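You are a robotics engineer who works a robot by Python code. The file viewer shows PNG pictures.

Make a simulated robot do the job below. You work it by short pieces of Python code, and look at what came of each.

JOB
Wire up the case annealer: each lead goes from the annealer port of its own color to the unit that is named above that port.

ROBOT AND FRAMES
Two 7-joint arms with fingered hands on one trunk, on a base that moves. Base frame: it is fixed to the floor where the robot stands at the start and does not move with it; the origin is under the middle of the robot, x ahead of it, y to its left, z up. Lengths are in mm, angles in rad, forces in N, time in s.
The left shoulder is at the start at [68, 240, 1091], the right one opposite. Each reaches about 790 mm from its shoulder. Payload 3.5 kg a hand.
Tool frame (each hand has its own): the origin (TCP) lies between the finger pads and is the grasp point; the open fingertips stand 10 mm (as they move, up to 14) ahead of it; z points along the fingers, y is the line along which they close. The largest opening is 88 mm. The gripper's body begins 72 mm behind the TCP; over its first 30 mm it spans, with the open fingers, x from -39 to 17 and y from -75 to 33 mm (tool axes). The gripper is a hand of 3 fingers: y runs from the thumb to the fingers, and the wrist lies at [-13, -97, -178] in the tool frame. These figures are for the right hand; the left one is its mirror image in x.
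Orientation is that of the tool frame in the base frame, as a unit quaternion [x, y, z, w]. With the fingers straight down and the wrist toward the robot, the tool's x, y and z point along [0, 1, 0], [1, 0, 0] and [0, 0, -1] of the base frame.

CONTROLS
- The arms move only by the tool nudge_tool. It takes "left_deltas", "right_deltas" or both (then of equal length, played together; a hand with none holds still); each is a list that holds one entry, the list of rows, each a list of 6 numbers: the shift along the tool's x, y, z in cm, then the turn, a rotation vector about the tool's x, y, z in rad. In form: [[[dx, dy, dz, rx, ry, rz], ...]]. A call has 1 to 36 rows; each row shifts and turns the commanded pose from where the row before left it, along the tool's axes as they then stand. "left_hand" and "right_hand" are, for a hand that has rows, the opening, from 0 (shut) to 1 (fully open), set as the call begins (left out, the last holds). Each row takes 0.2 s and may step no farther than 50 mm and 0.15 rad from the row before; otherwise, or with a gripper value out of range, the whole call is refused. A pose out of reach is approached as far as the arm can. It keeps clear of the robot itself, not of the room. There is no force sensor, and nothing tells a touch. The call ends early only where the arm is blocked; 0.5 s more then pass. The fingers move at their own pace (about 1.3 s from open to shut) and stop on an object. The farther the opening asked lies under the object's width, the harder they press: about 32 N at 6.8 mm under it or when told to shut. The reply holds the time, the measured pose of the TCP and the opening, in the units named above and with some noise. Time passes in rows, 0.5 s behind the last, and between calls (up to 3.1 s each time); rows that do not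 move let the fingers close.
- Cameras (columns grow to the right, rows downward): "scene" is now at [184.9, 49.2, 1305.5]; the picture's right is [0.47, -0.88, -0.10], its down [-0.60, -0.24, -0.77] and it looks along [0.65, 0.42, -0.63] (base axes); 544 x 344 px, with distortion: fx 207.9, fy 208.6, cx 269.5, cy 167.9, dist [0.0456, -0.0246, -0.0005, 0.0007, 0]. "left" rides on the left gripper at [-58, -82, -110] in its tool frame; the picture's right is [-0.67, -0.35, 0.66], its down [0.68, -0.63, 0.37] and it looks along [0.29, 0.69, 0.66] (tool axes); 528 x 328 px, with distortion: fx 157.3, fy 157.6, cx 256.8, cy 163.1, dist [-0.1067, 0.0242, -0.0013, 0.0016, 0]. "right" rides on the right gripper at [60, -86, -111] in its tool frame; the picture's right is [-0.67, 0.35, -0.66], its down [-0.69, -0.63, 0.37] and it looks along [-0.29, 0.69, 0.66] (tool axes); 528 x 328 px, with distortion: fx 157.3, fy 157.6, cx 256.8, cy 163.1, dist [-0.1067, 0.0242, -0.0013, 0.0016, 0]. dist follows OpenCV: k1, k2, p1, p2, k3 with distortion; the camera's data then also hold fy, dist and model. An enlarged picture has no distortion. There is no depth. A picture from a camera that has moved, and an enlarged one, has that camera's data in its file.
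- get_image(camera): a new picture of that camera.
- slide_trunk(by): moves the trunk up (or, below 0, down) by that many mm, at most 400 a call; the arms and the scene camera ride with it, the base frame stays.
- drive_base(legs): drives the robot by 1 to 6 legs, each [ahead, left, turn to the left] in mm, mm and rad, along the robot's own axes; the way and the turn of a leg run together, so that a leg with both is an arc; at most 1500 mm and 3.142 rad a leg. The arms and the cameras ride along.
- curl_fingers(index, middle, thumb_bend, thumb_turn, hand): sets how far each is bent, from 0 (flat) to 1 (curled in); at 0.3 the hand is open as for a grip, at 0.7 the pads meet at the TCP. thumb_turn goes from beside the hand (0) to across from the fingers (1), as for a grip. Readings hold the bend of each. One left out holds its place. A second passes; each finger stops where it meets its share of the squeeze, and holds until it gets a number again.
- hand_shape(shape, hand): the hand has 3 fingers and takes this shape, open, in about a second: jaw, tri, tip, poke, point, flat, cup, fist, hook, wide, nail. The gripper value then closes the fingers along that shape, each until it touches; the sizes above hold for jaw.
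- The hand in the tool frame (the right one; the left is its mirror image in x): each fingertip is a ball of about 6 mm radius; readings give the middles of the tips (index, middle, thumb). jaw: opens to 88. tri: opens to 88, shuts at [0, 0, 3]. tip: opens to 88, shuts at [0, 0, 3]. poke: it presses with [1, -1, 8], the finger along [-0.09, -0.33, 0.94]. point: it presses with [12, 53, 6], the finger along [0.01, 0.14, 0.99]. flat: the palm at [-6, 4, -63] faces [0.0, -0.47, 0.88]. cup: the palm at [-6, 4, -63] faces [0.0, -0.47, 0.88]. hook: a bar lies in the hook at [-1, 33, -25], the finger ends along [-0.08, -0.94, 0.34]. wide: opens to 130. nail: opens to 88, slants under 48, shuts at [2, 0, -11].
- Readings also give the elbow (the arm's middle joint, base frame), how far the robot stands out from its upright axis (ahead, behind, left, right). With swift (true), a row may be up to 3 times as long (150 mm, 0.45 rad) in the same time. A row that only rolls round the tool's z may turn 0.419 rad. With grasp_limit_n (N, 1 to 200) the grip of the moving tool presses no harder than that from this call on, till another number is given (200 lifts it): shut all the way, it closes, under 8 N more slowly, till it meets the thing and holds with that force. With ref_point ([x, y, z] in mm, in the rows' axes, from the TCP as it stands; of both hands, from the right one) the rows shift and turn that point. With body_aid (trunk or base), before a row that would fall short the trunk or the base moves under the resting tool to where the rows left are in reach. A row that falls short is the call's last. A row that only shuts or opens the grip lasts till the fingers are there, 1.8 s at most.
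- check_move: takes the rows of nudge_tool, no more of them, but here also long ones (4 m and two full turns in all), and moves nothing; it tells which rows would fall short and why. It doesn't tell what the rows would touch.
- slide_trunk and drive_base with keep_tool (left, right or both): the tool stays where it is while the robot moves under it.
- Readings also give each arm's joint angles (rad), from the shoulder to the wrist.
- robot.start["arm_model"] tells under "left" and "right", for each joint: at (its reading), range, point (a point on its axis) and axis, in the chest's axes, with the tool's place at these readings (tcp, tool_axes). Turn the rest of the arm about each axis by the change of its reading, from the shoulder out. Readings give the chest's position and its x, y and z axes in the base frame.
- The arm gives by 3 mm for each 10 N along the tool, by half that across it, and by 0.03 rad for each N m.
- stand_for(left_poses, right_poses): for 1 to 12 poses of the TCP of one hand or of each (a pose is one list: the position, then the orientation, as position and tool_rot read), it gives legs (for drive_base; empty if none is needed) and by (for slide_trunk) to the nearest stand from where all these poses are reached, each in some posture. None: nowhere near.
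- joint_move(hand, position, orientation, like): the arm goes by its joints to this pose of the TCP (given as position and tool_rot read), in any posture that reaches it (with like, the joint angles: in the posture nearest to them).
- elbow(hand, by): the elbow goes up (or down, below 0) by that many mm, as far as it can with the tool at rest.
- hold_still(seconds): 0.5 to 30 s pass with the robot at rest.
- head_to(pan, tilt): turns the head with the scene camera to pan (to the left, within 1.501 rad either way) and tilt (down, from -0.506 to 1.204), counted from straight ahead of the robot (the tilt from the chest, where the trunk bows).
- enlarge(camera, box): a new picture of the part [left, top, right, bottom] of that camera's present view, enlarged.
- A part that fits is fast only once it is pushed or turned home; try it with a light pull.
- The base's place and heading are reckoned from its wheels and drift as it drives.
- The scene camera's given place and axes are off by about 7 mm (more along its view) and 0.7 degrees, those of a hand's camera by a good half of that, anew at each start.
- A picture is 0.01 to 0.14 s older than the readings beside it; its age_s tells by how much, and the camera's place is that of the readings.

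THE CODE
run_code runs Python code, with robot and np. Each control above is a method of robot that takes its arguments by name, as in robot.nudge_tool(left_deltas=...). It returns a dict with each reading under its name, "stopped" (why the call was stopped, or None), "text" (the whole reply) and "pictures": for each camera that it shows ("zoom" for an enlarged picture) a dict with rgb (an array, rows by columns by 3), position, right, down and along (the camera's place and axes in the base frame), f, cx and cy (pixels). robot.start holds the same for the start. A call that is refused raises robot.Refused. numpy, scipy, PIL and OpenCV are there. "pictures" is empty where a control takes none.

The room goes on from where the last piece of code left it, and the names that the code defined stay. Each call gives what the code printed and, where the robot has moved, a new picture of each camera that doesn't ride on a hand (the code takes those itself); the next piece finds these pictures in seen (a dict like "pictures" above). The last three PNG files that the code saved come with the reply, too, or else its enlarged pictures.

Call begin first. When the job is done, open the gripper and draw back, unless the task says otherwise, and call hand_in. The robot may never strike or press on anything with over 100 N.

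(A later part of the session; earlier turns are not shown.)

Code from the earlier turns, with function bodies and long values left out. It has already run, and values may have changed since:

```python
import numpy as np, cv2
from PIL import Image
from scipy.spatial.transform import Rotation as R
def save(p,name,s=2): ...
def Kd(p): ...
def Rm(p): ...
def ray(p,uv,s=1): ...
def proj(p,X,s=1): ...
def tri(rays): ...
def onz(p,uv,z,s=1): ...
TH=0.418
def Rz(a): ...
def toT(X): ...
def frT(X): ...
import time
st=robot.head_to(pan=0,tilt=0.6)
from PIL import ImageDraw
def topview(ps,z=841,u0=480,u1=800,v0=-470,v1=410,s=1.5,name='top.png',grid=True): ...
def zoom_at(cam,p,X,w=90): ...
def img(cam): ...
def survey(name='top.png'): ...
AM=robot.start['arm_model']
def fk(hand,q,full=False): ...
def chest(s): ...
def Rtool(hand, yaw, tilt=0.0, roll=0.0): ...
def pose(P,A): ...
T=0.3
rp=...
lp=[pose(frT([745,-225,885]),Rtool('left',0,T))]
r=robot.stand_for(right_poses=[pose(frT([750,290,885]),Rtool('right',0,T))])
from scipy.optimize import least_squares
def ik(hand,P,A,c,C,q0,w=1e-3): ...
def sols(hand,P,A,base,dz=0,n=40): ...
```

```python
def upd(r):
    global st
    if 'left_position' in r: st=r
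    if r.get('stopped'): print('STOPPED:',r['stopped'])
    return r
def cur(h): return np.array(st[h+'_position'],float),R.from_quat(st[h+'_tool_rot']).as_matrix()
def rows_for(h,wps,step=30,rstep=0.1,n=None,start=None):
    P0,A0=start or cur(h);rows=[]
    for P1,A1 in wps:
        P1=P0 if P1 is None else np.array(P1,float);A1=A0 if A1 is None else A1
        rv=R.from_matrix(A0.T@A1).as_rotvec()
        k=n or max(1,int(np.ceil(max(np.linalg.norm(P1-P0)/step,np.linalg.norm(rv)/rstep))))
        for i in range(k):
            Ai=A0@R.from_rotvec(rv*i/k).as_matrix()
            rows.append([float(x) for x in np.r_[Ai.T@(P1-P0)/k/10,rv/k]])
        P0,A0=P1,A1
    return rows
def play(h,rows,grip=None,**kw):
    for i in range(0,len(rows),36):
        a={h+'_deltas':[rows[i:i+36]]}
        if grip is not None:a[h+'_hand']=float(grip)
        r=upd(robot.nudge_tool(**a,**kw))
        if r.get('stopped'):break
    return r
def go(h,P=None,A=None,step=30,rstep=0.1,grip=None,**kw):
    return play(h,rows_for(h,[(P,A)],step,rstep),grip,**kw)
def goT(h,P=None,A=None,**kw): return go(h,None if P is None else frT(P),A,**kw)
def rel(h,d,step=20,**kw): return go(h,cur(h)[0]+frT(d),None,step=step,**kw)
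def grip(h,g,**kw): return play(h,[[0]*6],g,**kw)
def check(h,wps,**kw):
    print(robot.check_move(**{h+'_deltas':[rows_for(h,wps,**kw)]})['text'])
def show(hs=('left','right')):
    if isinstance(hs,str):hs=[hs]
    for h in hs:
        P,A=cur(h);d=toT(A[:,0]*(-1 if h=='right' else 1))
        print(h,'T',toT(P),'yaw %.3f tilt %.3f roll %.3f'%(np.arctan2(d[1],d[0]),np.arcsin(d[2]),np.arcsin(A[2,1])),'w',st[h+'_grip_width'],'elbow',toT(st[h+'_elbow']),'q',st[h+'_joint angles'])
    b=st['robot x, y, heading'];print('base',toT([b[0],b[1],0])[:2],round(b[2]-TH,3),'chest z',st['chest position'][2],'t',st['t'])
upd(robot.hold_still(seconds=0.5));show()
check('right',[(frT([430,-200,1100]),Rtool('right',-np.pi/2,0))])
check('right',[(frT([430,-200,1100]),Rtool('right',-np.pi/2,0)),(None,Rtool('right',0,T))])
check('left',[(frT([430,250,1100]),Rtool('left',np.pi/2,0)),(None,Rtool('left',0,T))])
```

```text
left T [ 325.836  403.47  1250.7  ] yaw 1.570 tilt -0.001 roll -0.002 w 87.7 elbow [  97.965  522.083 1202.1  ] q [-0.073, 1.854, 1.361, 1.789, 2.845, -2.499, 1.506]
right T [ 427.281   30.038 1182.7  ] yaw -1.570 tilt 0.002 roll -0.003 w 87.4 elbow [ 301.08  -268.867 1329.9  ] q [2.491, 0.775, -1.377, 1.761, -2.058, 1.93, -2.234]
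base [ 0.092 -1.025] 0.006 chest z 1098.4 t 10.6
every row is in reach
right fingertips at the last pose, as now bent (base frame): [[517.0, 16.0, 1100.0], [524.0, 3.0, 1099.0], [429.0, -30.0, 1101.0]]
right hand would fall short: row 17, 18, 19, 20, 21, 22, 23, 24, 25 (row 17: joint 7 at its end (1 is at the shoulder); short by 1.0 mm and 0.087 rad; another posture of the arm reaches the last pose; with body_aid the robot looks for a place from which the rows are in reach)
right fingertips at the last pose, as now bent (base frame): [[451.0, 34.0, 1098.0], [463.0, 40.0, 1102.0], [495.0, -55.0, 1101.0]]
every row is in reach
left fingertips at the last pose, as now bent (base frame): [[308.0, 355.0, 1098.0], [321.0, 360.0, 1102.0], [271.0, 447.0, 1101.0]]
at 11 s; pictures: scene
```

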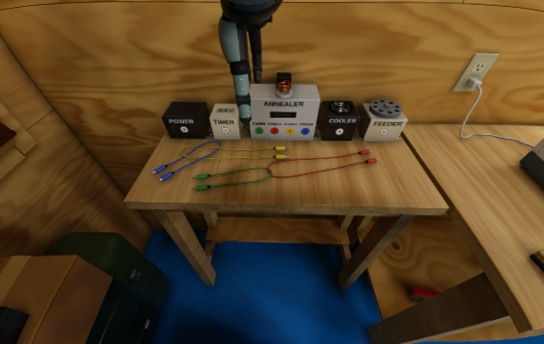

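```python
for h,P,y in [('right',[420,-200,1050],-0.8),('left',[420,220,1050],0.8)]:
    print(h,P,y);print(sols(h,frT(P),Rtool(h,y,T),(0,0),n=24)[:12])
for h,P,y,b in [('left',[595,298,846],2.3,(200,50)),('left',[745,-225,885],0,(220,-150)),('left',[745,40,885],0,(200,0)),('left',[590,198,846],1.7,(200,0))]:
    print(h,P,y);print(sols(h,frT(P),Rtool(h,y,T),b,n=24)[:12])
```

```text
right [420, -200, 1050] -0.8
[[  -0.106    2.278    0.661    2.329    1.921   -0.871    0.638    0.184  147.212 -457.487 1286.541]
 [   0.115    2.434    0.383    2.343    1.981   -0.653    0.524    0.132  128.551 -426.163 1322.67 ]
 [   1.317    1.51    -0.557    2.427    1.944   -1.613    0.934    0.086  229.078 -500.409 1150.847]
 [   1.406    1.559   -0.67     2.432    1.925   -1.533    0.909    0.081  221.131 -501.272 1166.182]
 [   1.655    1.636   -0.969    2.443    1.887   -1.387    0.866    0.07   206.553 -499.988 1195.188]
 [   2.059    1.679   -1.437    2.453   -1.991    1.241   -3.002    0.     192.294 -494.705 1225.36 ]
 [   2.967   -0.337    2.497    2.431    1.31     1.571    0.456    0.     183.893    2.751 1295.623]
 [   2.967   -0.337    2.497    2.431    1.31     1.571    0.456    0.     183.894    2.75  1295.625]
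 [   2.905   -0.401    2.421    2.434   -0.839   -1.682   -1.693    0.     192.498   12.552 1275.434]
 [   2.905   -0.401    2.421    2.434   -0.839   -1.682   -1.693    0.     192.498   12.552 1275.434]
 [   1.178    1.375   -0.361    2.418   -2.291    1.819    3.002    0.     249.081 -493.445 1113.19 ]
 [   2.059    1.679   -1.436    2.453   -1.991    1.241   -3.002    0.     192.312 -494.713 1225.323]]
left [420, 220, 1050] 0.8
[[  -0.356    2.144    0.927    2.311    1.919   -1.024    0.62     0.202  148.334  485.517 1251.013]
 [  -0.164    2.185    0.72     2.32     1.935   -0.949    0.591    0.193  141.968  478.304 1265.092]
 [   0.2      2.436    0.258    2.342    2.04    -0.609    0.398    0.129  115.068  430.522 1323.756]
 [   1.226    1.569   -0.481    2.414    1.956   -1.557    0.841    0.099  207.852  511.915 1151.407]
 [   1.302    1.612   -0.579    2.419    1.942   -1.491    0.819    0.095  201.134  512.145 1164.312]
 [   2.967   -0.237    2.501    2.421    1.301    1.509    0.414    0.     190.866   20.454 1316.34 ]
 [   2.795   -0.401    2.297    2.43    -0.781   -1.807   -1.678    0.     215.606   -5.232 1263.25 ]
 [   2.795   -0.401    2.297    2.43    -0.781   -1.807   -1.678    0.     215.605   -5.233 1263.25 ]
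 [   2.967   -0.237    2.501    2.421    1.301    1.509    0.414    0.     190.863   20.459 1316.348]
 [   1.128    1.48    -0.344    2.408   -2.184    1.689    3.002    0.     221.003  509.318 1126.783]
 [   2.773    1.69    -2.271    2.432   -1.902    1.017   -3.002    0.     157.248  490.582 1261.89 ]
 [   2.796   -0.401    2.297    2.43     1.23     1.807    0.333    0.     215.558   -5.24  1263.282]]
left [595, 298, 846] 2.3
[[   1.88     1.048   -1.951    2.334   -2.679    2.049   -1.482    0.179  542.248  442.956 1177.926]
 [   1.863    1.054   -1.931    2.335   -2.696    2.07    -1.5      0.166  541.696  445.284 1174.311]
 [   0.41    -0.267   -0.079    2.294    0.01    -2.594    1.202    0.134  350.716  199.975  812.479]
 [   0.404   -0.358   -0.036    2.293    1.115    2.418    2.314    0.044  344.888  175.857  820.052]
 [   0.403   -0.378   -0.026    2.293   -0.217   -2.383    0.983    0.024  343.735  170.562  822.078]
 [   2.07     0.965   -2.169    2.328    1.773   -1.808    2.983    0.019  546.806  411.696 1217.36 ]
 [   0.402   -0.401   -0.015    2.293   -0.258   -2.342    0.944    0.     342.414  164.433  824.582]
 [   1.7      1.089   -1.746    2.338   -2.862    2.265   -1.678    0.     535.864  463.062 1141.574]
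 [   0.402   -0.401   -0.015    2.293   -0.258   -2.342    0.944    0.     342.414  164.428  824.585]
 [   1.998    1.003   -2.086    2.331    1.797   -1.903    3.002    0.     545.416  425.136 1202.116]
 [   1.7      1.089   -1.746    2.338   -2.862    2.265   -1.678    0.     535.864  463.062 1141.573]
 [   1.997    1.003   -2.085    2.331    1.797   -1.903    3.002    0.     545.408  425.179 1202.07 ]]
left [745, -225, 885] 0
[[   1.407    0.52    -1.04     1.606    1.549   -1.202   -0.035    0.907  599.691  137.046 1023.329]
 [   1.56     0.592   -1.254    1.611    1.602   -0.992   -0.036    0.903  608.083  142.318 1069.476]
 [   1.051    0.094   -0.432    1.587    1.344   -1.848   -0.12     0.495  542.268   55.113  908.229]
 [   1.472    0.556   -1.132    1.608   -2.171    1.11     2.507    0.495  603.972  140.631 1043.294]
 [   1.477    0.558   -1.138    1.609   -2.166    1.104    2.511    0.491  604.228  140.801 1044.657]
 [   2.196    0.512   -2.121    1.606   -0.921    0.194    2.471    0.445  592.073   72.259 1231.187]
 [   1.209    0.349   -0.736    1.597   -2.565    1.518    2.198    0.298  577.477  109.648  959.215]
 [   0.958   -0.266   -0.077    1.581    1.116   -2.155   -0.285    0.135  493.543  -30.453  889.936]
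 [   0.957   -0.401    0.064    1.581    2.559    2.22     1.18     0.     476.692  -62.359  896.492]
 [   2.301    0.431   -2.278    1.601   -2.862   -0.136   -1.587    0.     580.085   43.973 1252.186]
 [   0.966   -0.198   -0.144    1.581    2.862    2.111    1.451    0.     502.377  -14.167  889.276]
 [   1.084    0.162   -0.505    1.59    -2.862    1.77     1.944    0.     551.704   70.525  918.155]]
left [745, 40, 885] 0
[[   1.012    0.482   -0.459    1.703    1.619   -1.721   -0.218    0.81   525.653  319.77   927.948]
 [   0.979    0.405   -0.376    1.701    1.599   -1.825   -0.214    0.807  520.099  302.61   913.589]
 [   1.121    0.659   -0.682    1.71     1.671   -1.459   -0.236    0.804  538.415  354.576  971.766]
 [   1.189    0.732   -0.799    1.713    1.696   -1.336   -0.249    0.8    543.685  366.416  995.53 ]
 [   1.314    0.827   -0.997    1.719    1.738   -1.144   -0.277    0.794  550.726  378.402 1035.091]
 [   1.272    0.8     -0.932    1.717   -2.079    1.204    2.213    0.783  548.669  375.544 1022.457]
 [   1.301    0.819   -0.977    1.719   -2.042    1.162    2.233    0.769  550.108  377.645 1031.255]
 [   1.757    0.935   -1.625    1.727   -1.535    0.633    2.374    0.628  561.568  369.978 1146.958]
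 [   0.909   -0.006    0.013    1.696    1.473   -2.318   -0.235    0.395  491.239  198.813  876.486]
 [   2.289    0.688   -2.415    1.711   -2.526   -0.265   -2.065    0.151  554.477  273.615 1261.977]
 [   0.913   -0.09     0.093    1.696    2.754    2.404    1.064    0.108  485.773  176.486  876.71 ]
 [   0.945    0.295   -0.266    1.699   -2.862    1.967    1.64     0.     512.103  276.304  897.179]]
left [590, 198, 846] 1.7
[[   0.24    -0.325   -0.219    2.447    0.043   -2.271    0.581    0.066  303.581  135.297  809.444]
 [   0.248   -0.296   -0.228    2.448    0.082   -2.308    0.629    0.065  306.126  143.117  806.877]
 [   0.261   -0.246   -0.242    2.449    0.153   -2.372    0.713    0.064  310.692  156.539  803.093]
 [   0.262   -0.243   -0.244    2.449    1.512    2.377    2.074    0.064  311.02   157.552  802.835]
 [   0.271   -0.211   -0.253    2.45     0.207   -2.42     0.777    0.064  314.16   166.249  800.836]
 [   0.288   -0.151   -0.272    2.451    0.305   -2.503    0.891    0.063  320.326  182.698  797.919]
 [   0.321   -0.042   -0.308    2.453    0.517   -2.671    1.132    0.06   332.777  213.29   795.499]
 [   2.187    0.832   -2.293    2.482    1.334   -1.597    2.744    0.031  553.718  319.442 1241.621]
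 [   1.322    1.048   -1.371    2.497    1.619   -2.446    2.649    0.016  521.206  429.272 1057.928]
 [   1.392    1.057   -1.446    2.498    1.593   -2.377    2.645    0.016  526.019  426.399 1073.105]
 [   2.017    0.944   -2.113    2.489   -2.862    1.792   -1.56     0.     553.151  358.823 1204.292]
 [   2.017    0.944   -2.113    2.489   -2.862    1.792   -1.56     0.     553.151  358.825 1204.29 ]]
at 11 s; pictures: none, as the robot has not moved
```

```python
def jm(h,P,A,like=None):
    k={} if like is None else {'like':[float(x) for x in like]}
    p=pose(frT(P),A);return upd(robot.joint_move(hand=h,position=p[:3],orientation=p[3:],**k))
jm('right',[480,-200,1080],Rtool('right',-0.6,T),[1.5,1.4,-0.9,2.2,1.9,-1.3,0.6]);show('right')
jm('left',[480,220,1080],Rtool('left',0.6,T),[1.5,1.4,-0.9,2.2,1.9,-1.3,0.6]);show('left')
```

```text
right T [ 479.969 -201.154 1079.4  ] yaw -0.602 tilt 0.298 roll 0.001 w 87.8 elbow [ 235.122 -488.065 1177.9  ] q [1.616, 1.525, -0.883, 2.147, 2.051, -1.384, 0.442]
base [ 0.092 -1.025] 0.006 chest z 1094.0 t 15.4
left T [ 482.047  219.849 1079.5  ] yaw 0.599 tilt 0.297 roll -0.002 w 87.7 elbow [ 234.352  496.08  1163.1  ] q [1.363, 1.485, -0.646, 2.124, 2.044, -1.463, 0.401]
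base [ 0.092 -1.025] 0.006 chest z 1106.7 t 18.9
at 19 s; pictures: scene
```

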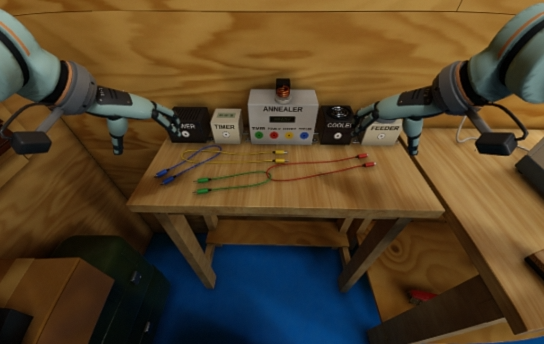

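```python
goT('right',[450,-100,1100],Rtool('right',0.,T),grip=15/88)
goT('left',[450,160,1080],Rtool('left',0.,T))
show();print(st['right_fingertips'],st['right_bend'])
P,A=cur('right')
def mark(p,name,pts=(),s=2,col=(255,0,255)):
    im=Image.fromarray(p['rgb']); im=im.resize((im.width*s,im.height*s),Image.LANCZOS);d=ImageDraw.Draw(im)
    if len(pts):
        for x,y in proj(p,pts,s):
            d.line([x-6,y,x-2,y],fill=col);d.line([x+2,y,x+6,y],fill=col);d.line([x,y-6,x,y-2],fill=col);d.line([x,y+2,x,y+6],fill=col)
    im.save(name)
def tips(h):
    P,A=cur(h);return np.array(st[h+'_fingertips'])@A.T+P
def look(cam,X,w=90): return zoom_at(cam,img(cam),X,w)
mark(look('scene',P-30*A[:,2],160),'a.png',tips('right'))
mark(look('right',P-10*A[:,2],150),'b.png',tips('right'))
mark(look('left',P-30*A[:,2],150),'c.png',tips('right'))
```

```text
left T [ 449.549  160.972 1080.5  ] yaw -0.005 tilt 0.298 roll -0.001 w 87.7 elbow [ 269.731  478.177 1133.1  ] q [1.342, 1.319, -0.546, 2.072, 2.363, -1.534, -0.096]
right T [ 449.71  -102.256 1100.6  ] yaw 0.002 tilt 0.301 roll -0.004 w 14.8 elbow [ 309.059 -441.576 1163.   ] q [1.585, 1.203, -0.737, 2.04, 2.29, -1.494, 0.049]
base [ 0.092 -1.025] 0.006 chest z 1104.5 t 22.6
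[[4.9, 12.7, 3.2], [-9.1, 13.3, 2.8], [-0.1, -14.2, 2.6]] [0.63, 0.63, 0.63, 1.0]
at 23 s; pictures: scene, a.png, b.png, c.png
```

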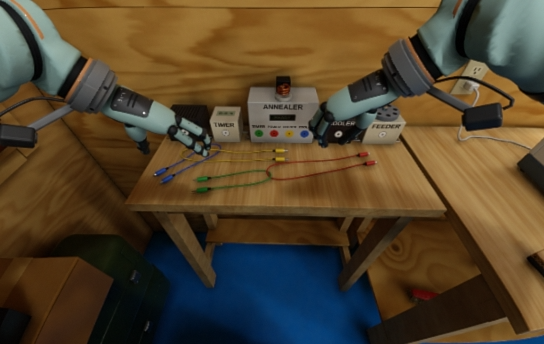

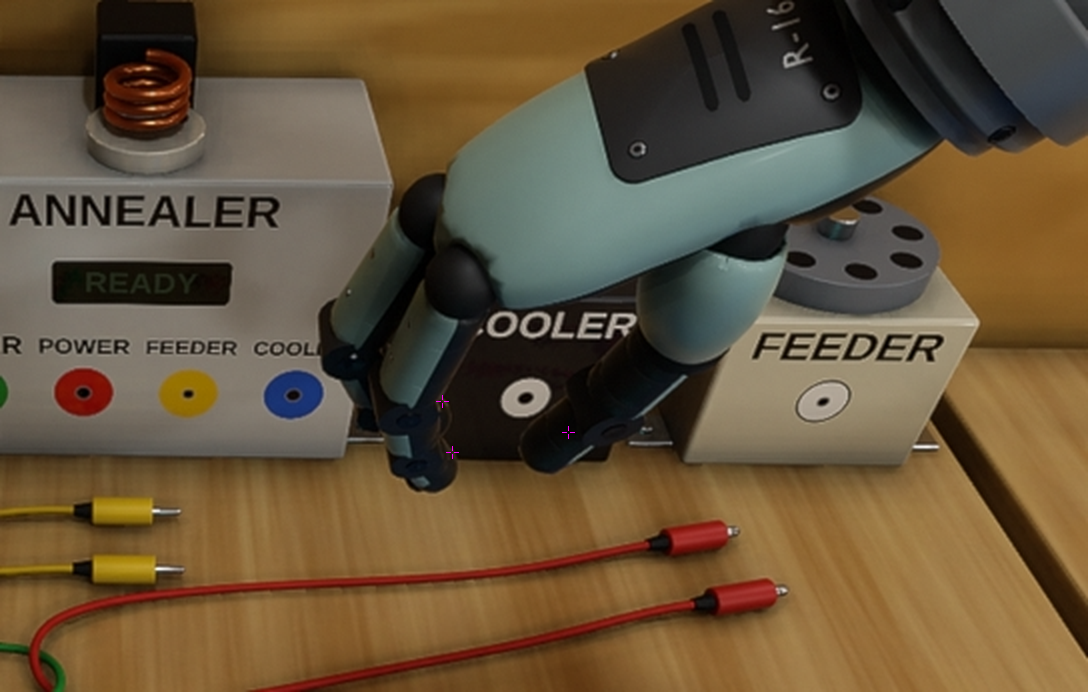

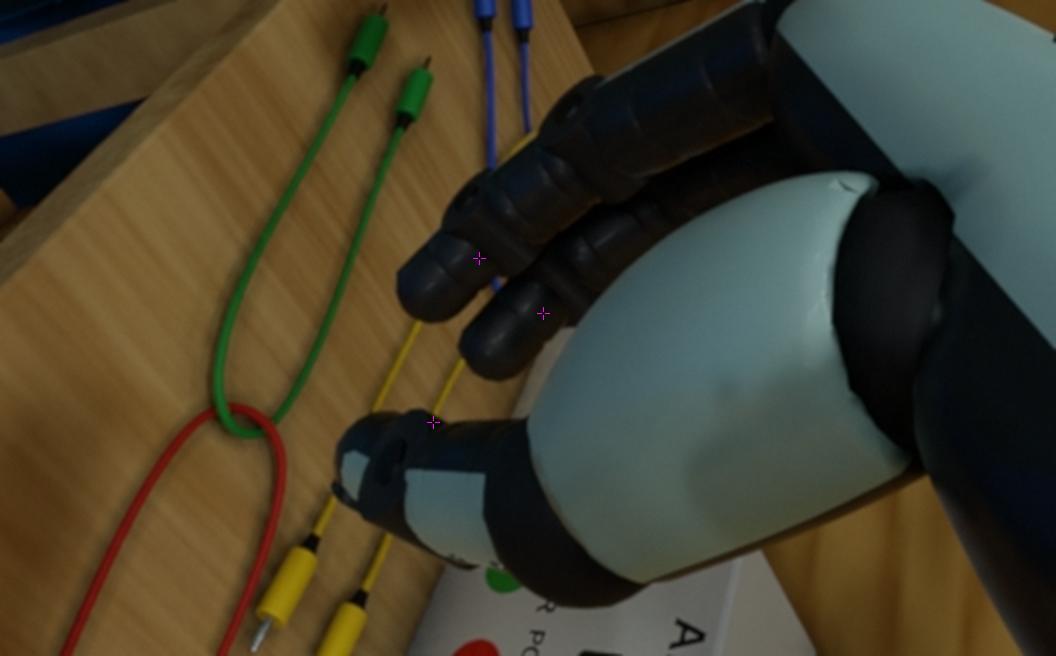

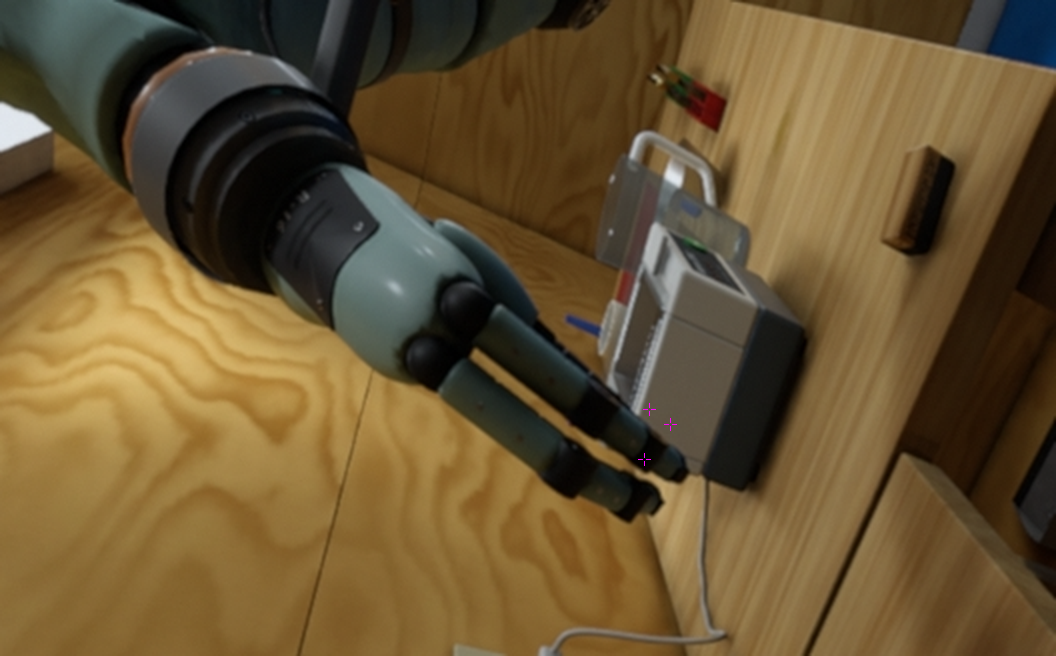

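```python
upd(robot.drive_base(legs=[[140,-40,-0.004]]));upd(robot.head_to(pan=0,tilt=0.7));show()
def faceview(p,c,half=(40,40),s=4):
    W=int(2*half[0]*s);H=int(2*half[1]*s)
    vv,zz=np.meshgrid(c[1]+half[0]-np.arange(W)/s,c[2]+half[1]-np.arange(H)/s)
    X=frT(np.stack([np.full(vv.size,c[0]),vv.ravel(),zz.ravel()],1))
    cc=(X-p['position'])@Rm(p);K,d=Kd(p)
    x=cc[:,0]/cc[:,2];y=cc[:,1]/cc[:,2];r2=x*x+y*y;k=1+d[0]*r2+d[1]*r2*r2
    xd=x*k+2*d[2]*x*y+d[3]*(r2+2*x*x);yd=y*k+d[2]*(r2+2*y*y)+2*d[3]*x*y
    mx=(xd*K[0,0]+K[0,2]).reshape(H,W).astype('f4');my=(yd*K[1,1]+K[1,2]).reshape(H,W).astype('f4')
    return cv2.remap(p['rgb'],mx,my,cv2.INTER_CUBIC)
z=look('scene',frT([757,-40,900]),180)
f=faceview(z,[757,-40,920],(220,100),2.5);Image.fromarray(f).save('a.png')
save(img('right'),'b.png');save(img('left'),'c.png')
```

```text
left T [ 586.589  120.673 1079.8  ] yaw -0.000 tilt 0.302 roll 0.000 w 87.7 elbow [ 405.614  438.721 1135.   ] q [1.34, 1.319, -0.546, 2.075, 2.358, -1.531, -0.094]
right T [ 588.1   -139.762 1099.2  ] yaw 0.000 tilt 0.301 roll -0.004 w 14.8 elbow [ 442.058 -481.612 1159.4  ] q [1.585, 1.203, -0.737, 2.04, 2.29, -1.494, 0.049]
base [136.218 -41.903] 0.003 chest z 1103.4 t 25.7
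at 26 s; pictures: scene, a.png, b.png, c.png
```

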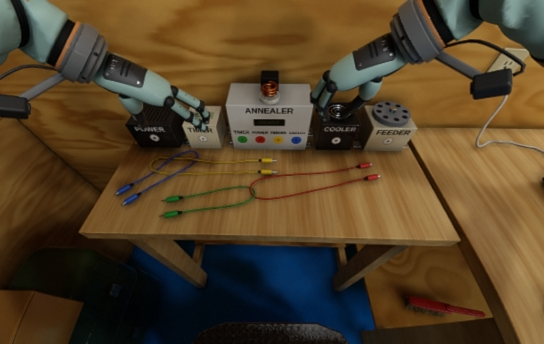

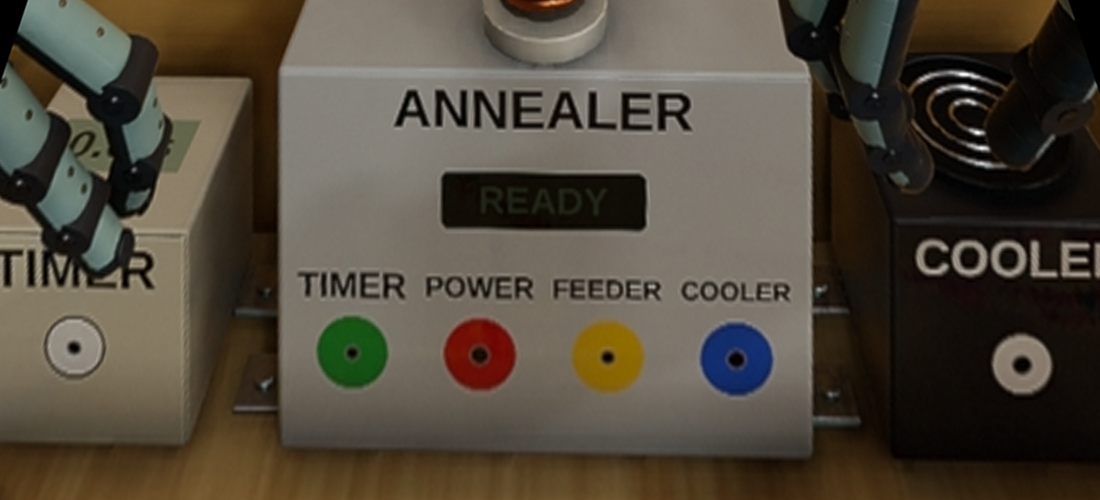

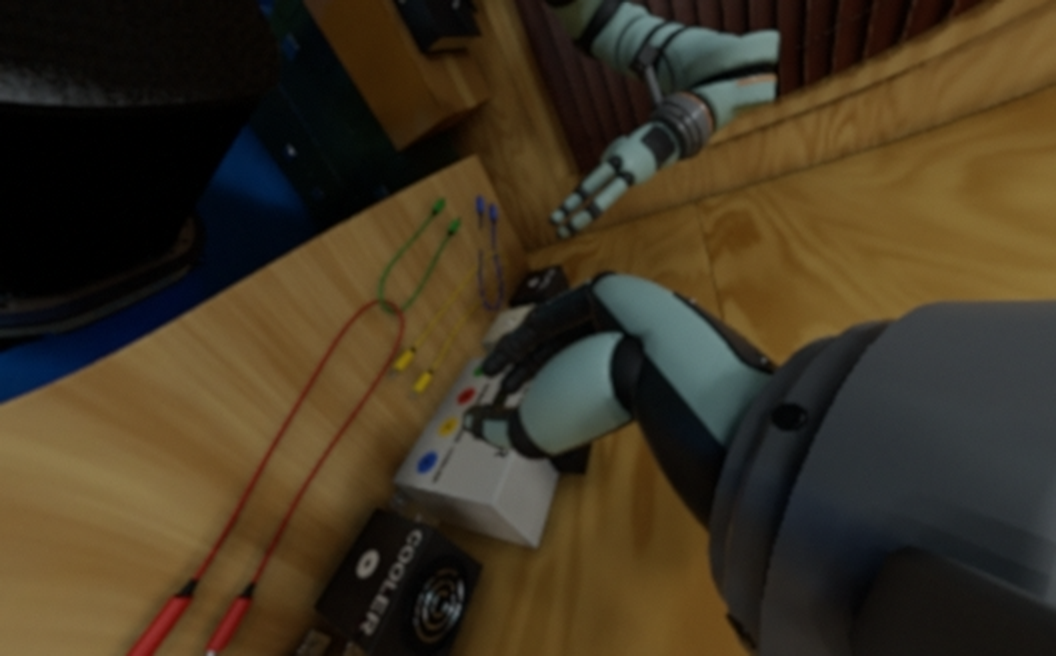

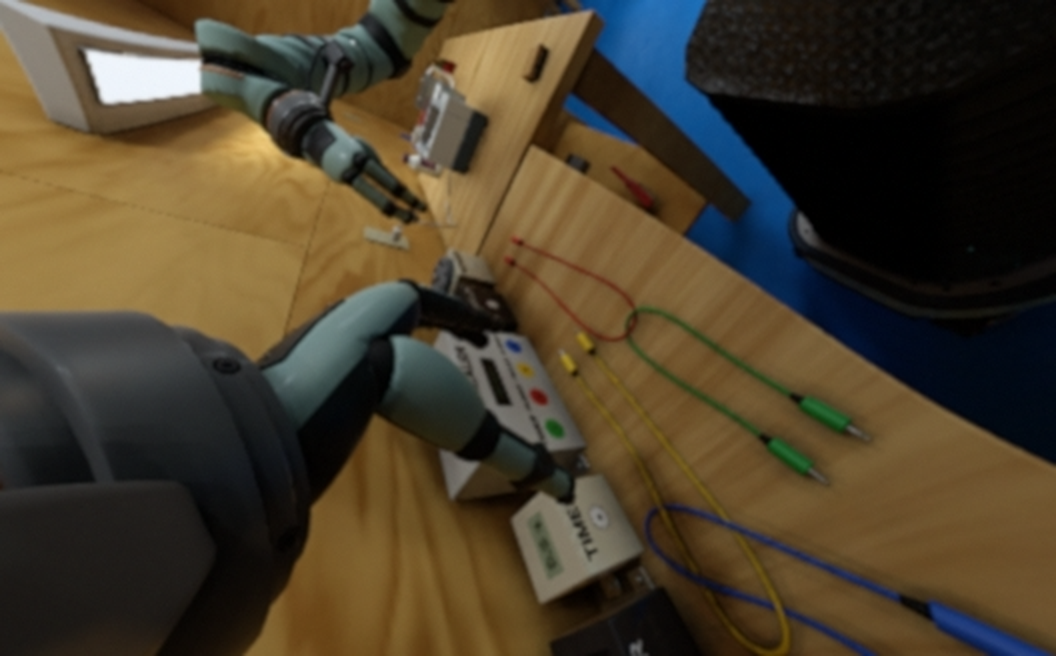

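```python
PORT={'power':[765,288,880],'timer':[762,151,880],'green':[757,39,879],'red':[757,-12,878],'yellow':[757,-63,877],'blue':[757,-114,877],'cooler':[757,-229,875],'feeder':[757,-365,875]}
PORT={k:np.array(v,float) for k,v in PORT.items()}
RAD={k:(14.2 if k in('green','red','yellow','blue') else 12.) for k in PORT}
CAL=[]
def collect(cam,names,w=110):
    p=img(cam)
    for n in names:
        X=frT(PORT[n]);c=(X-p['position'])@Rm(p)
        if c[2]<50 or np.hypot(c[0],c[1])/c[2]>1.5:continue
        uv=proj(p,X)[0]
        if not(15<uv[0]<p['rgb'].shape[1]-15 and 15<uv[1]<p['rgb'].shape[0]-15):continue
        ww=float(np.clip(p['f']*130/c[2],88,200))
        z=zoom_at(cam,p,X,ww)
        CAL.append(dict(cam=cam,n=n,p=z,k=len(CAL),base=list(st['robot x, y, heading'])))
t0=time.time()
grip('right',0.5)
goT('left',[560,260,1080],Rtool('left',0.3,T))
collect('scene',PORT)
for P,y,tl in [([590,-130,990],0,0.3),([620,-90,940],0,0.5),([600,-200,950],-0.5,0.3),([640,-250,960],-1.0,0.2),([640,-330,930],0.1,0.4),([600,-60,1000],-0.7,0.4),([660,-150,930],-0.3,0.3)]:
    goT('right',P,Rtool('right',y,tl));upd(robot.hold_still(seconds=0.5));show('right')
    collect('right',['timer','green','red','yellow','blue','cooler','feeder'])
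print(len(CAL),time.time()-t0)
```

```text
right T [ 590.321 -128.603  991.6  ] yaw 0.001 tilt 0.300 roll -0.006 w 42.7 elbow [ 443.409 -483.743 1095.1  ] q [1.332, 1.136, -0.796, 2.159, 1.95, -1.318, 0.01]
base [136.218 -41.903] 0.003 chest z 1103.5 t 29.8
right T [619.412 -92.176 938.7  ] yaw -0.002 tilt 0.498 roll 0.008 w 42.7 elbow [ 458.369 -457.453 1045.   ] q [1.215, 0.979, -0.86, 2.168, 1.492, -1.223, 0.019]
base [136.218 -41.903] 0.003 chest z 1103.5 t 31.8
right T [ 601.079 -199.472  949.1  ] yaw -0.501 tilt 0.308 roll -0.001 w 42.7 elbow [ 400.184 -522.428 1091.9  ] q [1.154, 1.309, -0.789, 2.313, 1.56, -1.286, 0.515]
base [136.218 -41.903] 0.003 chest z 1103.5 t 34.0
right T [ 640.121 -251.5    962.2  ] yaw -1.003 tilt 0.194 roll -0.004 w 42.7 elbow [ 395.941 -526.561 1114.7  ] q [1.223, 1.36, -0.827, 2.196, 1.567, -1.436, 0.967]
base [136.218 -41.903] 0.003 chest z 1103.5 t 36.2
right T [ 640.818 -327.529  930.   ] yaw 0.101 tilt 0.401 roll 0.004 w 42.7 elbow [ 332.256 -560.315 1082.3  ] q [0.784, 1.457, -0.494, 1.857, 2.351, -1.237, -1.014]
base [136.218 -41.903] 0.003 chest z 1100.3 t 40.1
right T [601.697 -57.171 998.8  ] yaw -0.698 tilt 0.399 roll -0.003 w 42.7 elbow [ 514.164 -376.426 1136.6  ] q [1.684, 0.813, -1.098, 2.189, 1.566, -1.812, 1.293]
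base [136.218 -41.903] 0.003 chest z 1100.9 t 43.1
right T [ 659.309 -155.088  928.4  ] yaw -0.307 tilt 0.304 roll 0.003 w 42.7 elbow [ 444.24  -479.408 1062.1  ] q [1.227, 1.084, -0.862, 2.018, 1.627, -1.234, 0.161]
base [136.218 -41.903] 0.003 chest z 1101.6 t 45.0
50 75.25420498847961
at 45 s; pictures: scene, 125_zoom.png, 126_zoom.png, 127_zoom.png
```

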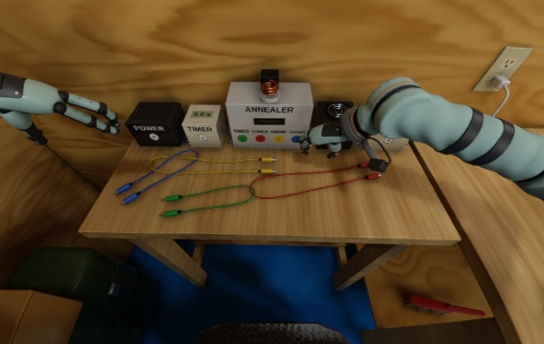

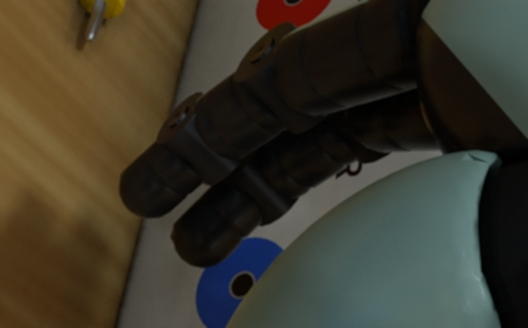

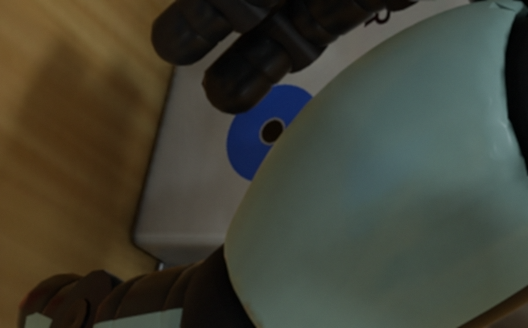

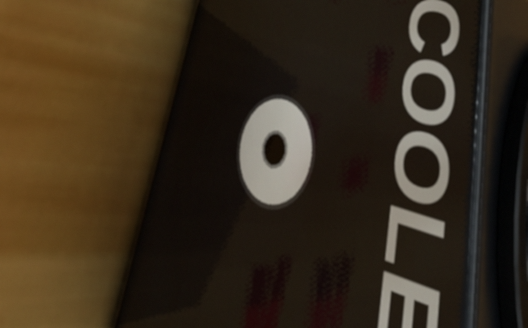

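```python
goT('right',[580,-260,1050],Rtool('right',-0.3,T))
for P,y,tl in [([600,130,990],0,0.3),([610,50,940],0,0.5),([600,160,950],0.5,0.3),([640,220,970],0.9,0.2),([620,250,940],-0.1,0.45),([600,20,1000],0.7,0.4),([640,-20,960],0.1,0.5)]:
    goT('left',P,Rtool('left',y,tl));upd(robot.hold_still(seconds=0.5));show('left')
    collect('left',['power','timer','green','red','yellow','blue','cooler'])
goT('left',[560,260,1080],Rtool('left',0.3,T))
goT('right',[560,-330,1100],Rtool('right',-0.3,T))
for pan,tilt in [(0.5,0.9),(-0.5,0.5),(0,0.7)]:
    upd(robot.head_to(pan=pan,tilt=tilt));upd(robot.hold_still(seconds=0.5));collect('scene',PORT)
print(len(CAL))
def ring(p,c,Rr,s=4,search=22):
    hf=search+Rr+6
    f=faceview(p,c,(hf,hf),s).astype('f4');f=cv2.GaussianBlur(f,(0,0),1.5)
    gx=cv2.Sobel(f,-1,1,0);gy=cv2.Sobel(f,-1,0,1)
    a=(gx*gx-gy*gy).sum(2);b=(2*gx*gy).sum(2);m=np.hypot(a,b);nm=(m+np.percentile(m,80)+30);a/=nm;b/=nm
    k=int((Rr+3)*s);yy,xx=np.mgrid[-k:k+1,-k:k+1];rr=np.hypot(xx,yy);th=np.arctan2(yy,xx);wgt=np.exp(-((rr-Rr*s)/(0.6*s))**2);wgt/=wgt.sum()
    sc=cv2.filter2D(a,-1,(wgt*np.cos(2*th)).astype('f4'))+cv2.filter2D(b,-1,(wgt*np.sin(2*th)).astype('f4'))
    yy,xx=np.mgrid[:sc.shape[0],:sc.shape[1]];sc[np.hypot(xx-hf*s,yy-hf*s)>search*s]=-1
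    y0,x0=np.unravel_index(sc.argmax(),sc.shape);score=sc.max();x0=float(x0);y0=float(y0)
    from scipy.ndimage import map_coordinates as mc
    th=np.linspace(0,2*np.pi,72,endpoint=False);r=np.arange((Rr-2.2)*s,(Rr+2.2)*s,0.25)
    for it in range(2):
        X=x0+np.outer(np.cos(th),r);Y=y0+np.outer(np.sin(th),r)
        pr=np.stack([mc(f[...,i],[Y,X],order=3) for i in range(3)],-1);g=np.linalg.norm(np.gradient(pr,axis=1),axis=2)
        re=r[g.argmax(1)];ex=x0+re*np.cos(th);ey=y0+re*np.sin(th)
        so=least_squares(lambda q:np.hypot(ex-q[0],ey-q[1])-q[2],[x0,y0,Rr*s],loss='cauchy',f_scale=0.2*s);x0,y0,r0=so.x
    inl=np.mean(np.abs(so.fun)<0.35*s)
    ctr=np.array([c[0],c[1]+hf-x0/s,c[2]+hf-y0/s])
    v=np.clip(f,0,255).astype('u1').copy();cv2.circle(v,(int(x0),int(y0)),int(r0),(255,0,255),1);cv2.circle(v,(int(x0),int(y0)),1,(255,0,255),1)
    return proj(p,frT(ctr))[0],ctr,r0/s,score,inl,v
def sheet(ims,labels,name,sz=110,cols=12):
    rows=(len(ims)+cols-1)//cols;S=Image.new('RGB',(cols*sz,rows*sz));d=ImageDraw.Draw(S)
    for i,(m,l) in enumerate(zip(ims,labels)):
        S.paste(Image.fromarray(m).resize((sz,sz),Image.LANCZOS),((i%cols)*sz,(i//cols)*sz));d.text(((i%cols)*sz+2,(i//cols)*sz+2),l,fill=(255,255,0))
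    S.save(name)
for o in CAL: o['uv'],o['ctr'],o['r'],o['sc'],o['inl'],o['v']=ring(o['p'],PORT[o['n']],RAD[o['n']])
sheet([o['v'] for o in CAL],['%d %s %.2f'%(o['k'],o['cam'][0],o['inl']) for o in CAL],'a.png')
```

```text
left T [601.848 129.653 989.9  ] yaw 0.004 tilt 0.300 roll -0.001 w 87.7 elbow [ 393.215  445.541 1077.1  ] q [1.08, 1.272, -0.539, 2.114, 2.128, -1.395, -0.23]
base [136.218 -41.903] 0.003 chest z 1103.2 t 48.8
left T [609.257  51.737 939.2  ] yaw 0.002 tilt 0.496 roll 0.000 w 87.7 elbow [ 431.309  407.393 1023.8  ] q [1.056, 1.03, -0.684, 2.229, 1.573, -1.304, -0.058]
base [136.218 -41.903] 0.003 chest z 1103.2 t 50.5
left T [601.12  159.301 952.   ] yaw 0.500 tilt 0.306 roll 0.001 w 87.7 elbow [ 363.512  464.643 1077.9  ] q [0.922, 1.347, -0.538, 2.297, 1.649, -1.311, 0.353]
base [136.218 -41.903] 0.003 chest z 1105.3 t 52.7
left T [640.725 224.322 967.5  ] yaw 0.902 tilt 0.197 roll 0.001 w 87.7 elbow [ 358.037  474.734 1095.4  ] q [0.983, 1.466, -0.527, 2.15, 1.719, -1.363, 0.621]
base [136.218 -41.903] 0.003 chest z 1093.8 t 54.8
left T [619.458 246.899 940.4  ] yaw -0.100 tilt 0.452 roll 0.001 w 87.7 elbow [ 308.658  486.491 1057.9  ] q [0.578, 1.429, -0.192, 1.979, 2.29, -1.297, -0.913]
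base [136.218 -41.903] 0.003 chest z 1093.8 t 58.0
left T [597.831  21.578 999.1  ] yaw 0.695 tilt 0.402 roll -0.001 w 87.7 elbow [ 494.651  339.866 1115.1  ] q [1.578, 0.927, -0.965, 2.285, 1.614, -1.855, 1.23]
base [136.218 -41.903] 0.003 chest z 1097.4 t 61.4
left T [641.217 -22.641 961.6  ] yaw 0.103 tilt 0.496 roll 0.004 w 87.7 elbow [ 490.256  334.159 1036.3  ] q [1.319, 0.805, -0.829, 2.066, 1.477, -1.431, 0.225]
base [136.218 -41.903] 0.003 chest z 1097.9 t 63.8
114
at 74 s; pictures: scene, a.png
```

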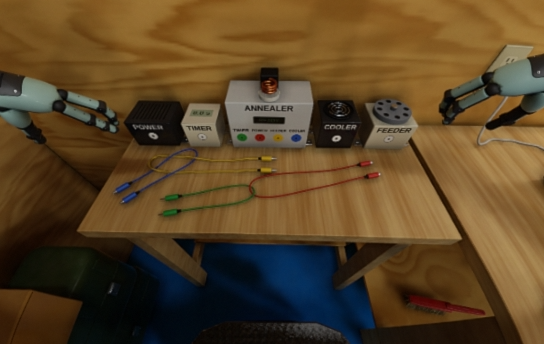

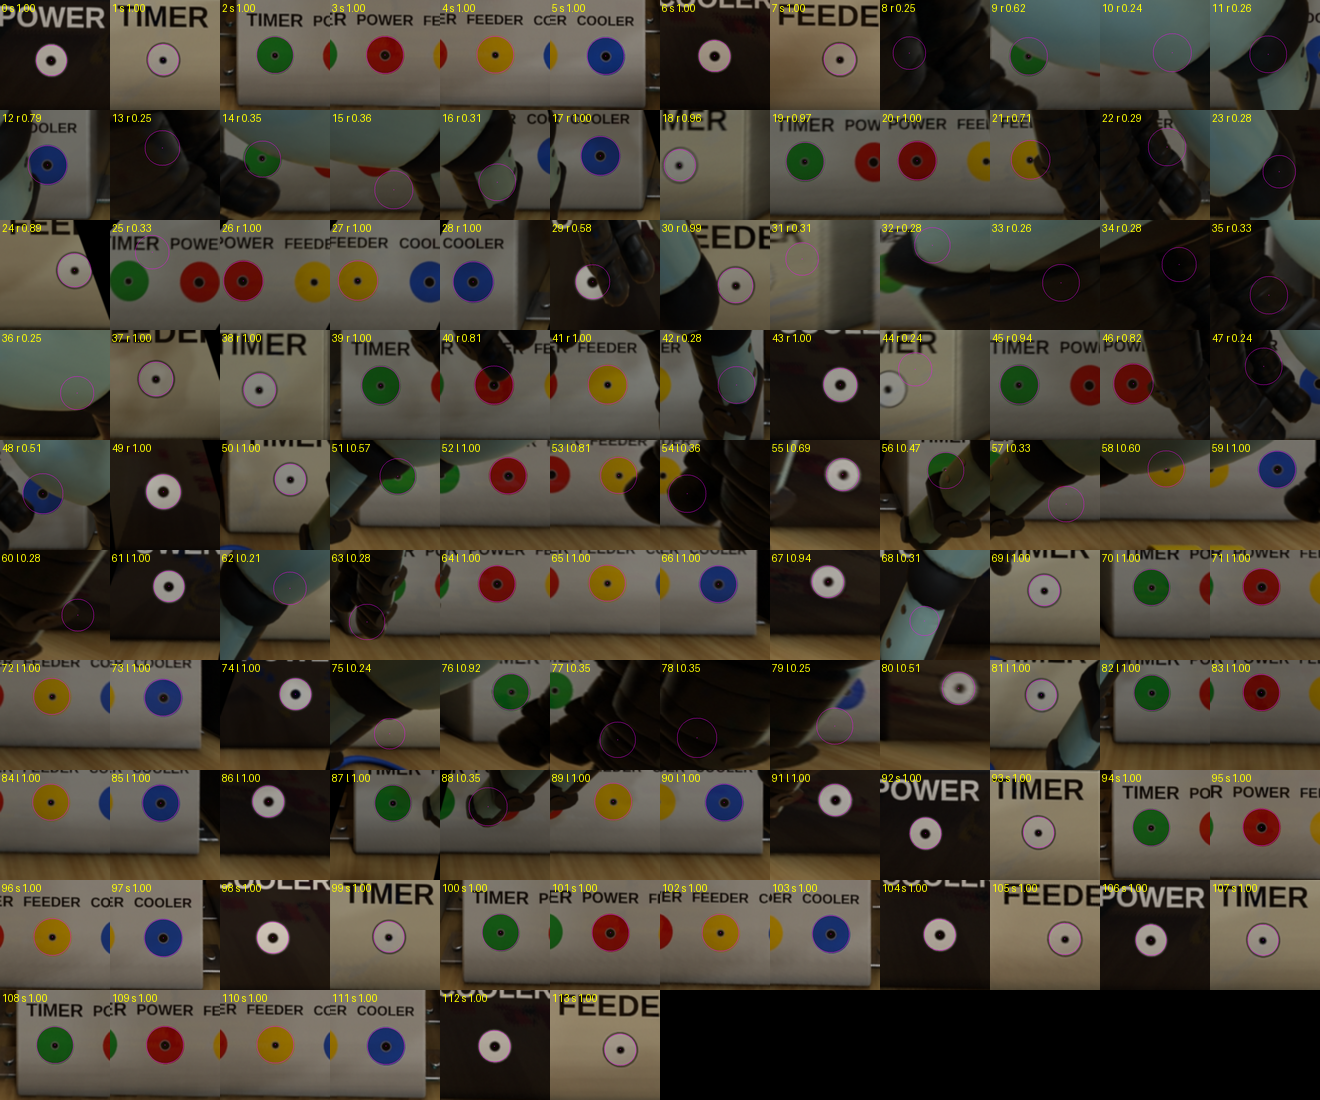

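```python
cams=['scene','left','right'];names=list(PORT)
def corr(p,d):
    q=dict(p);M=Rm(p);q['position']=np.array(p['position'])+M@d[:3];M2=M@R.from_rotvec(d[3:6]).as_matrix()
    q['right'],q['down'],q['along']=M2.T;return q
good=[o for o in CAL if o['inl']>0.68 and o['k'] not in (55,)]
def res(x,good=good):
    r=[]
    for o in good:
        i=cams.index(o['cam']);q=corr(o['p'],x[6*i:6*i+6]*[1,1,1,.01,.01,.01]);X=frT(x[18+3*names.index(o['n']):][:3])
        dist=np.linalg.norm(X-q['position'])
        r+=list((proj(q,X)[0]-o['uv'])/q['f']*((X-q['position'])@q['along'])/(0.3+dist*0.001))
    r+=list(x[:18]/np.array([7,7,9,.8,.8,.8]+[5,5,6,.5,.5,.5]*2))
    return np.array(r)
x0=np.r_[np.zeros(18),np.concatenate([PORT[n] for n in names])]
so=least_squares(res,x0,loss='soft_l1');x=so.x
print(x[:18].reshape(3,6));print({n:x[18+3*i:21+3*i] for i,n in enumerate(names)})
sd=np.sqrt(np.diag(np.linalg.inv(so.jac.T@so.jac)));print(sd[:18].reshape(3,6),sd[18:].reshape(-1,3))
rr=so.fun[:-18].reshape(-1,2)
for o,r in zip(good,rr):print(o['k'],o['cam'][0],o['n'],r.round(1),end=' | ')
```

```text
[[ -0.56   -1.387 -13.864   0.314  -0.306   0.082]
 [  2.565  -2.71  -13.152   0.531   0.345  -0.069]
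 [  8.859  -3.547   0.493   0.091   0.185   0.306]]
{'power': array([746.052, 284.027, 901.827]), 'timer': array([744.091, 149.481, 900.92 ]), 'green': array([742.124,  39.759, 900.477]), 'red': array([740.976, -10.283, 900.477]), 'yellow': array([740.102, -60.309, 900.372]), 'blue': array([ 738.686, -110.067,  900.557]), 'cooler': array([ 736.593, -220.397,  900.297]), 'feeder': array([ 733.514, -359.762,  901.198])}
[[1.409 1.709 0.96  0.284 0.207 0.097]
 [1.6   1.099 0.958 0.271 0.285 0.143]
 [1.562 1.088 0.897 0.279 0.322 0.163]] [[0.965 0.77  1.627]
 [0.766 0.707 1.438]
 [0.634 0.655 1.417]
 [0.599 0.667 1.365]
 [0.656 0.636 1.369]
 [0.621 0.631 1.39 ]
 [0.897 0.702 1.552]
 [0.798 0.734 1.555]]
0 s power [-0.2 -0.1] | 1 s timer [0.1 0. ] | 2 s green [ 0.1 -0. ] | 3 s red [-0.  0.] | 4 s yellow [0.1 0. ] | 5 s blue [-0.1  0.1] | 6 s cooler [0.2 0.2] | 7 s feeder [ 0.1 -0.2] | 12 r blue [ 0.4 -0.1] | 17 r blue [-1.   0.7] | 18 r timer [-0.6 -0.6] | 19 r green [-1.  -0.5] | 20 r red [-1.2 -0.5] | 21 r yellow [-1.2 -0.8] | 24 r feeder [-0.3 -0.6] | 26 r red [0.5 0.2] | 27 r yellow [0.8 0.4] | 28 r blue [ 0.7 -0.3] | 30 r feeder [3.  1.3] | 37 r feeder [-0.7 -0.5] | 38 r timer [ 0.2 -0.1] | 39 r green [-0.  0.] | 40 r red [-0.1  0. ] | 41 r yellow [0.2 0.2] | 43 r cooler [0.3 0.7] | 45 r green [1.  0.6] | 46 r red [0.6 0.4] | 49 r cooler [-0.3 -0.4] | 50 l timer [0.8 0.3] | 52 l red [ 0.5 -0.1] | 53 l yellow [ 0.3 -0.4] | 59 l blue [ 1.5 -0.8] | 61 l power [-1.2 -0. ] | 64 l red [-0.3  0. ] | 65 l yellow [-0.2  0.2] | 66 l blue [-0.4  0.3] | 67 l cooler [0.  0.4] | 69 l timer [-0.4 -0.2] | 70 l green [-0.1 -0.2] | 71 l red [ 0.3 -0.3] | 72 l yellow [ 0.4 -0.1] | 73 l blue [ 0.4 -0.5] | 74 l power [ 1.3 -0.4] | 76 l green [ 1.1 -0.5] | 81 l timer [-0.3 -0.3] | 82 l green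 [-0.2  0.1] | 83 l red [-0.3  0.3] | 84 l yellow [-0.4  0.4] | 85 l blue [-0.4  0.4] | 86 l cooler [-0.5  0.4] | 87 l green [-0.1  0.3] | 89 l yellow [-0.1  0.2] | 90 l blue [-0.3  0.1] | 91 l cooler [-0.2  0. ] | 92 s power [ 0.1 -0.2] | 93 s timer [0.2 0.1] | 94 s green [ 0.1 -0. ] | 95 s red [-0. -0.] | 96 s yellow [-0.  -0.1] | 97 s blue [-0.3 -0. ] | 98 s cooler [0.1 0. ] | 99 s timer [ 0.1 -0.1] | 100 s green [-0.  0.] | 101 s red [-0.1  0. ] | 102 s yellow [-0.  0.] | 103 s blue [-0.3  0.3] | 104 s cooler [0.  0.2] | 105 s feeder [-0.3 -0.2] | 106 s power [-0. -0.] | 107 s timer [ 0.2 -0.1] | 108 s green [ 0.1 -0.1] | 109 s red [-0.1  0.1] | 110 s yellow [ 0. -0.] | 111 s blue [-0.2  0.1] | 112 s cooler [0.2 0.2] | 113 s feeder [-0.2 -0.3] |
at 74 s; pictures: none, as the robot has not moved
```

```python
DC={c:x[6*i:6*i+6]*[1,1,1,.01,.01,.01] for i,c in enumerate(cams)}
PW={n:frT(x[18+3*i:21+3*i]) for i,n in enumerate(names)}
def img(cam):
    raw=robot.get_image(camera=cam)['pictures'][cam];q=corr(raw,DC[cam]);q['raw']=raw;q['cam']=cam;return q
def zoom_at(cam,p,X,w=90):
    uv=proj(p,X)[0];Hh,Ww=p['rgb'].shape[:2];h=w*Hh/Ww
    l=np.clip(uv[0]-w/2,0,Ww-w);t=np.clip(uv[1]-h/2,0,Hh-h)
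    raw=robot.enlarge(camera=cam,box=[int(round(l)),int(round(t)),int(round(l+w)),int(round(t+h))])['pictures']['zoom']
    q=corr(raw,DC[cam]);q['raw']=raw;q['cam']=cam;return q
TH=0.398;ORG=np.zeros(3)
def toT(X): return (np.asarray(X,float)-ORG)@Rz(TH)
def frT(X): return np.asarray(X,float)@Rz(TH).T+ORG
def dT(X): return np.asarray(X,float)@Rz(TH)
def dW(X): return np.asarray(X,float)@Rz(TH).T
def rel(h,d,step=20,**kw): return go(h,cur(h)[0]+dW(d),None,step=step,**kw)
def show(hs=('left','right')):
    if isinstance(hs,str):hs=[hs]
    for h in hs:
        P,A=cur(h);d=dT(A[:,0]*(-1 if h=='right' else 1))
        print(h,'T',toT(P).round(1),'yaw %.3f tilt %.3f roll %.3f'%(np.arctan2(d[1],d[0]),np.arcsin(d[2]),np.arcsin(A[2,1])),'w',st[h+'_grip_width'],'elbow',toT(st[h+'_elbow']).round(),'q',np.round(st[h+'_joint angles'],2))
def showb():
    b=st['robot x, y, heading'];print('base',toT([b[0],b[1],0])[:2],round(b[2]-TH,3),'chest z',st['chest position'][2],'t',st['t'])
PORT={n:toT(PW[n]) for n in names};print(PORT)
ZT=860.
def survey(name='top.png'):
    p=img('scene');zs=[zoom_at('scene',p,frT([620,v,ZT]),190) for v in (-280,260,0)]
    topview([p]+zs,z=ZT+6,u0=460,u1=780,name=name);return p,zs
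p,zs=survey()
f=faceview(zs[2],[740.5,-20,920],(130,100),4);Image.fromarray(f).save('a.png')
mark(look('right',cur('right')[0],200),'b.png',tips('right'))
```

```text
{'power': array([740.222, 298.89 , 901.827]), 'timer': array([740.953, 164.332, 900.92 ]), 'green': array([741.18 ,  54.593, 900.477]), 'red': array([741.033,   4.538, 900.477]), 'yellow': array([741.16 , -45.496, 900.372]), 'blue': array([740.739, -95.272, 900.557]), 'cooler': array([ 740.854, -205.622,  900.297]), 'feeder': array([ 740.562, -345.02 ,  901.198])}
at 74 s; pictures: top.png, a.png, b.png
```

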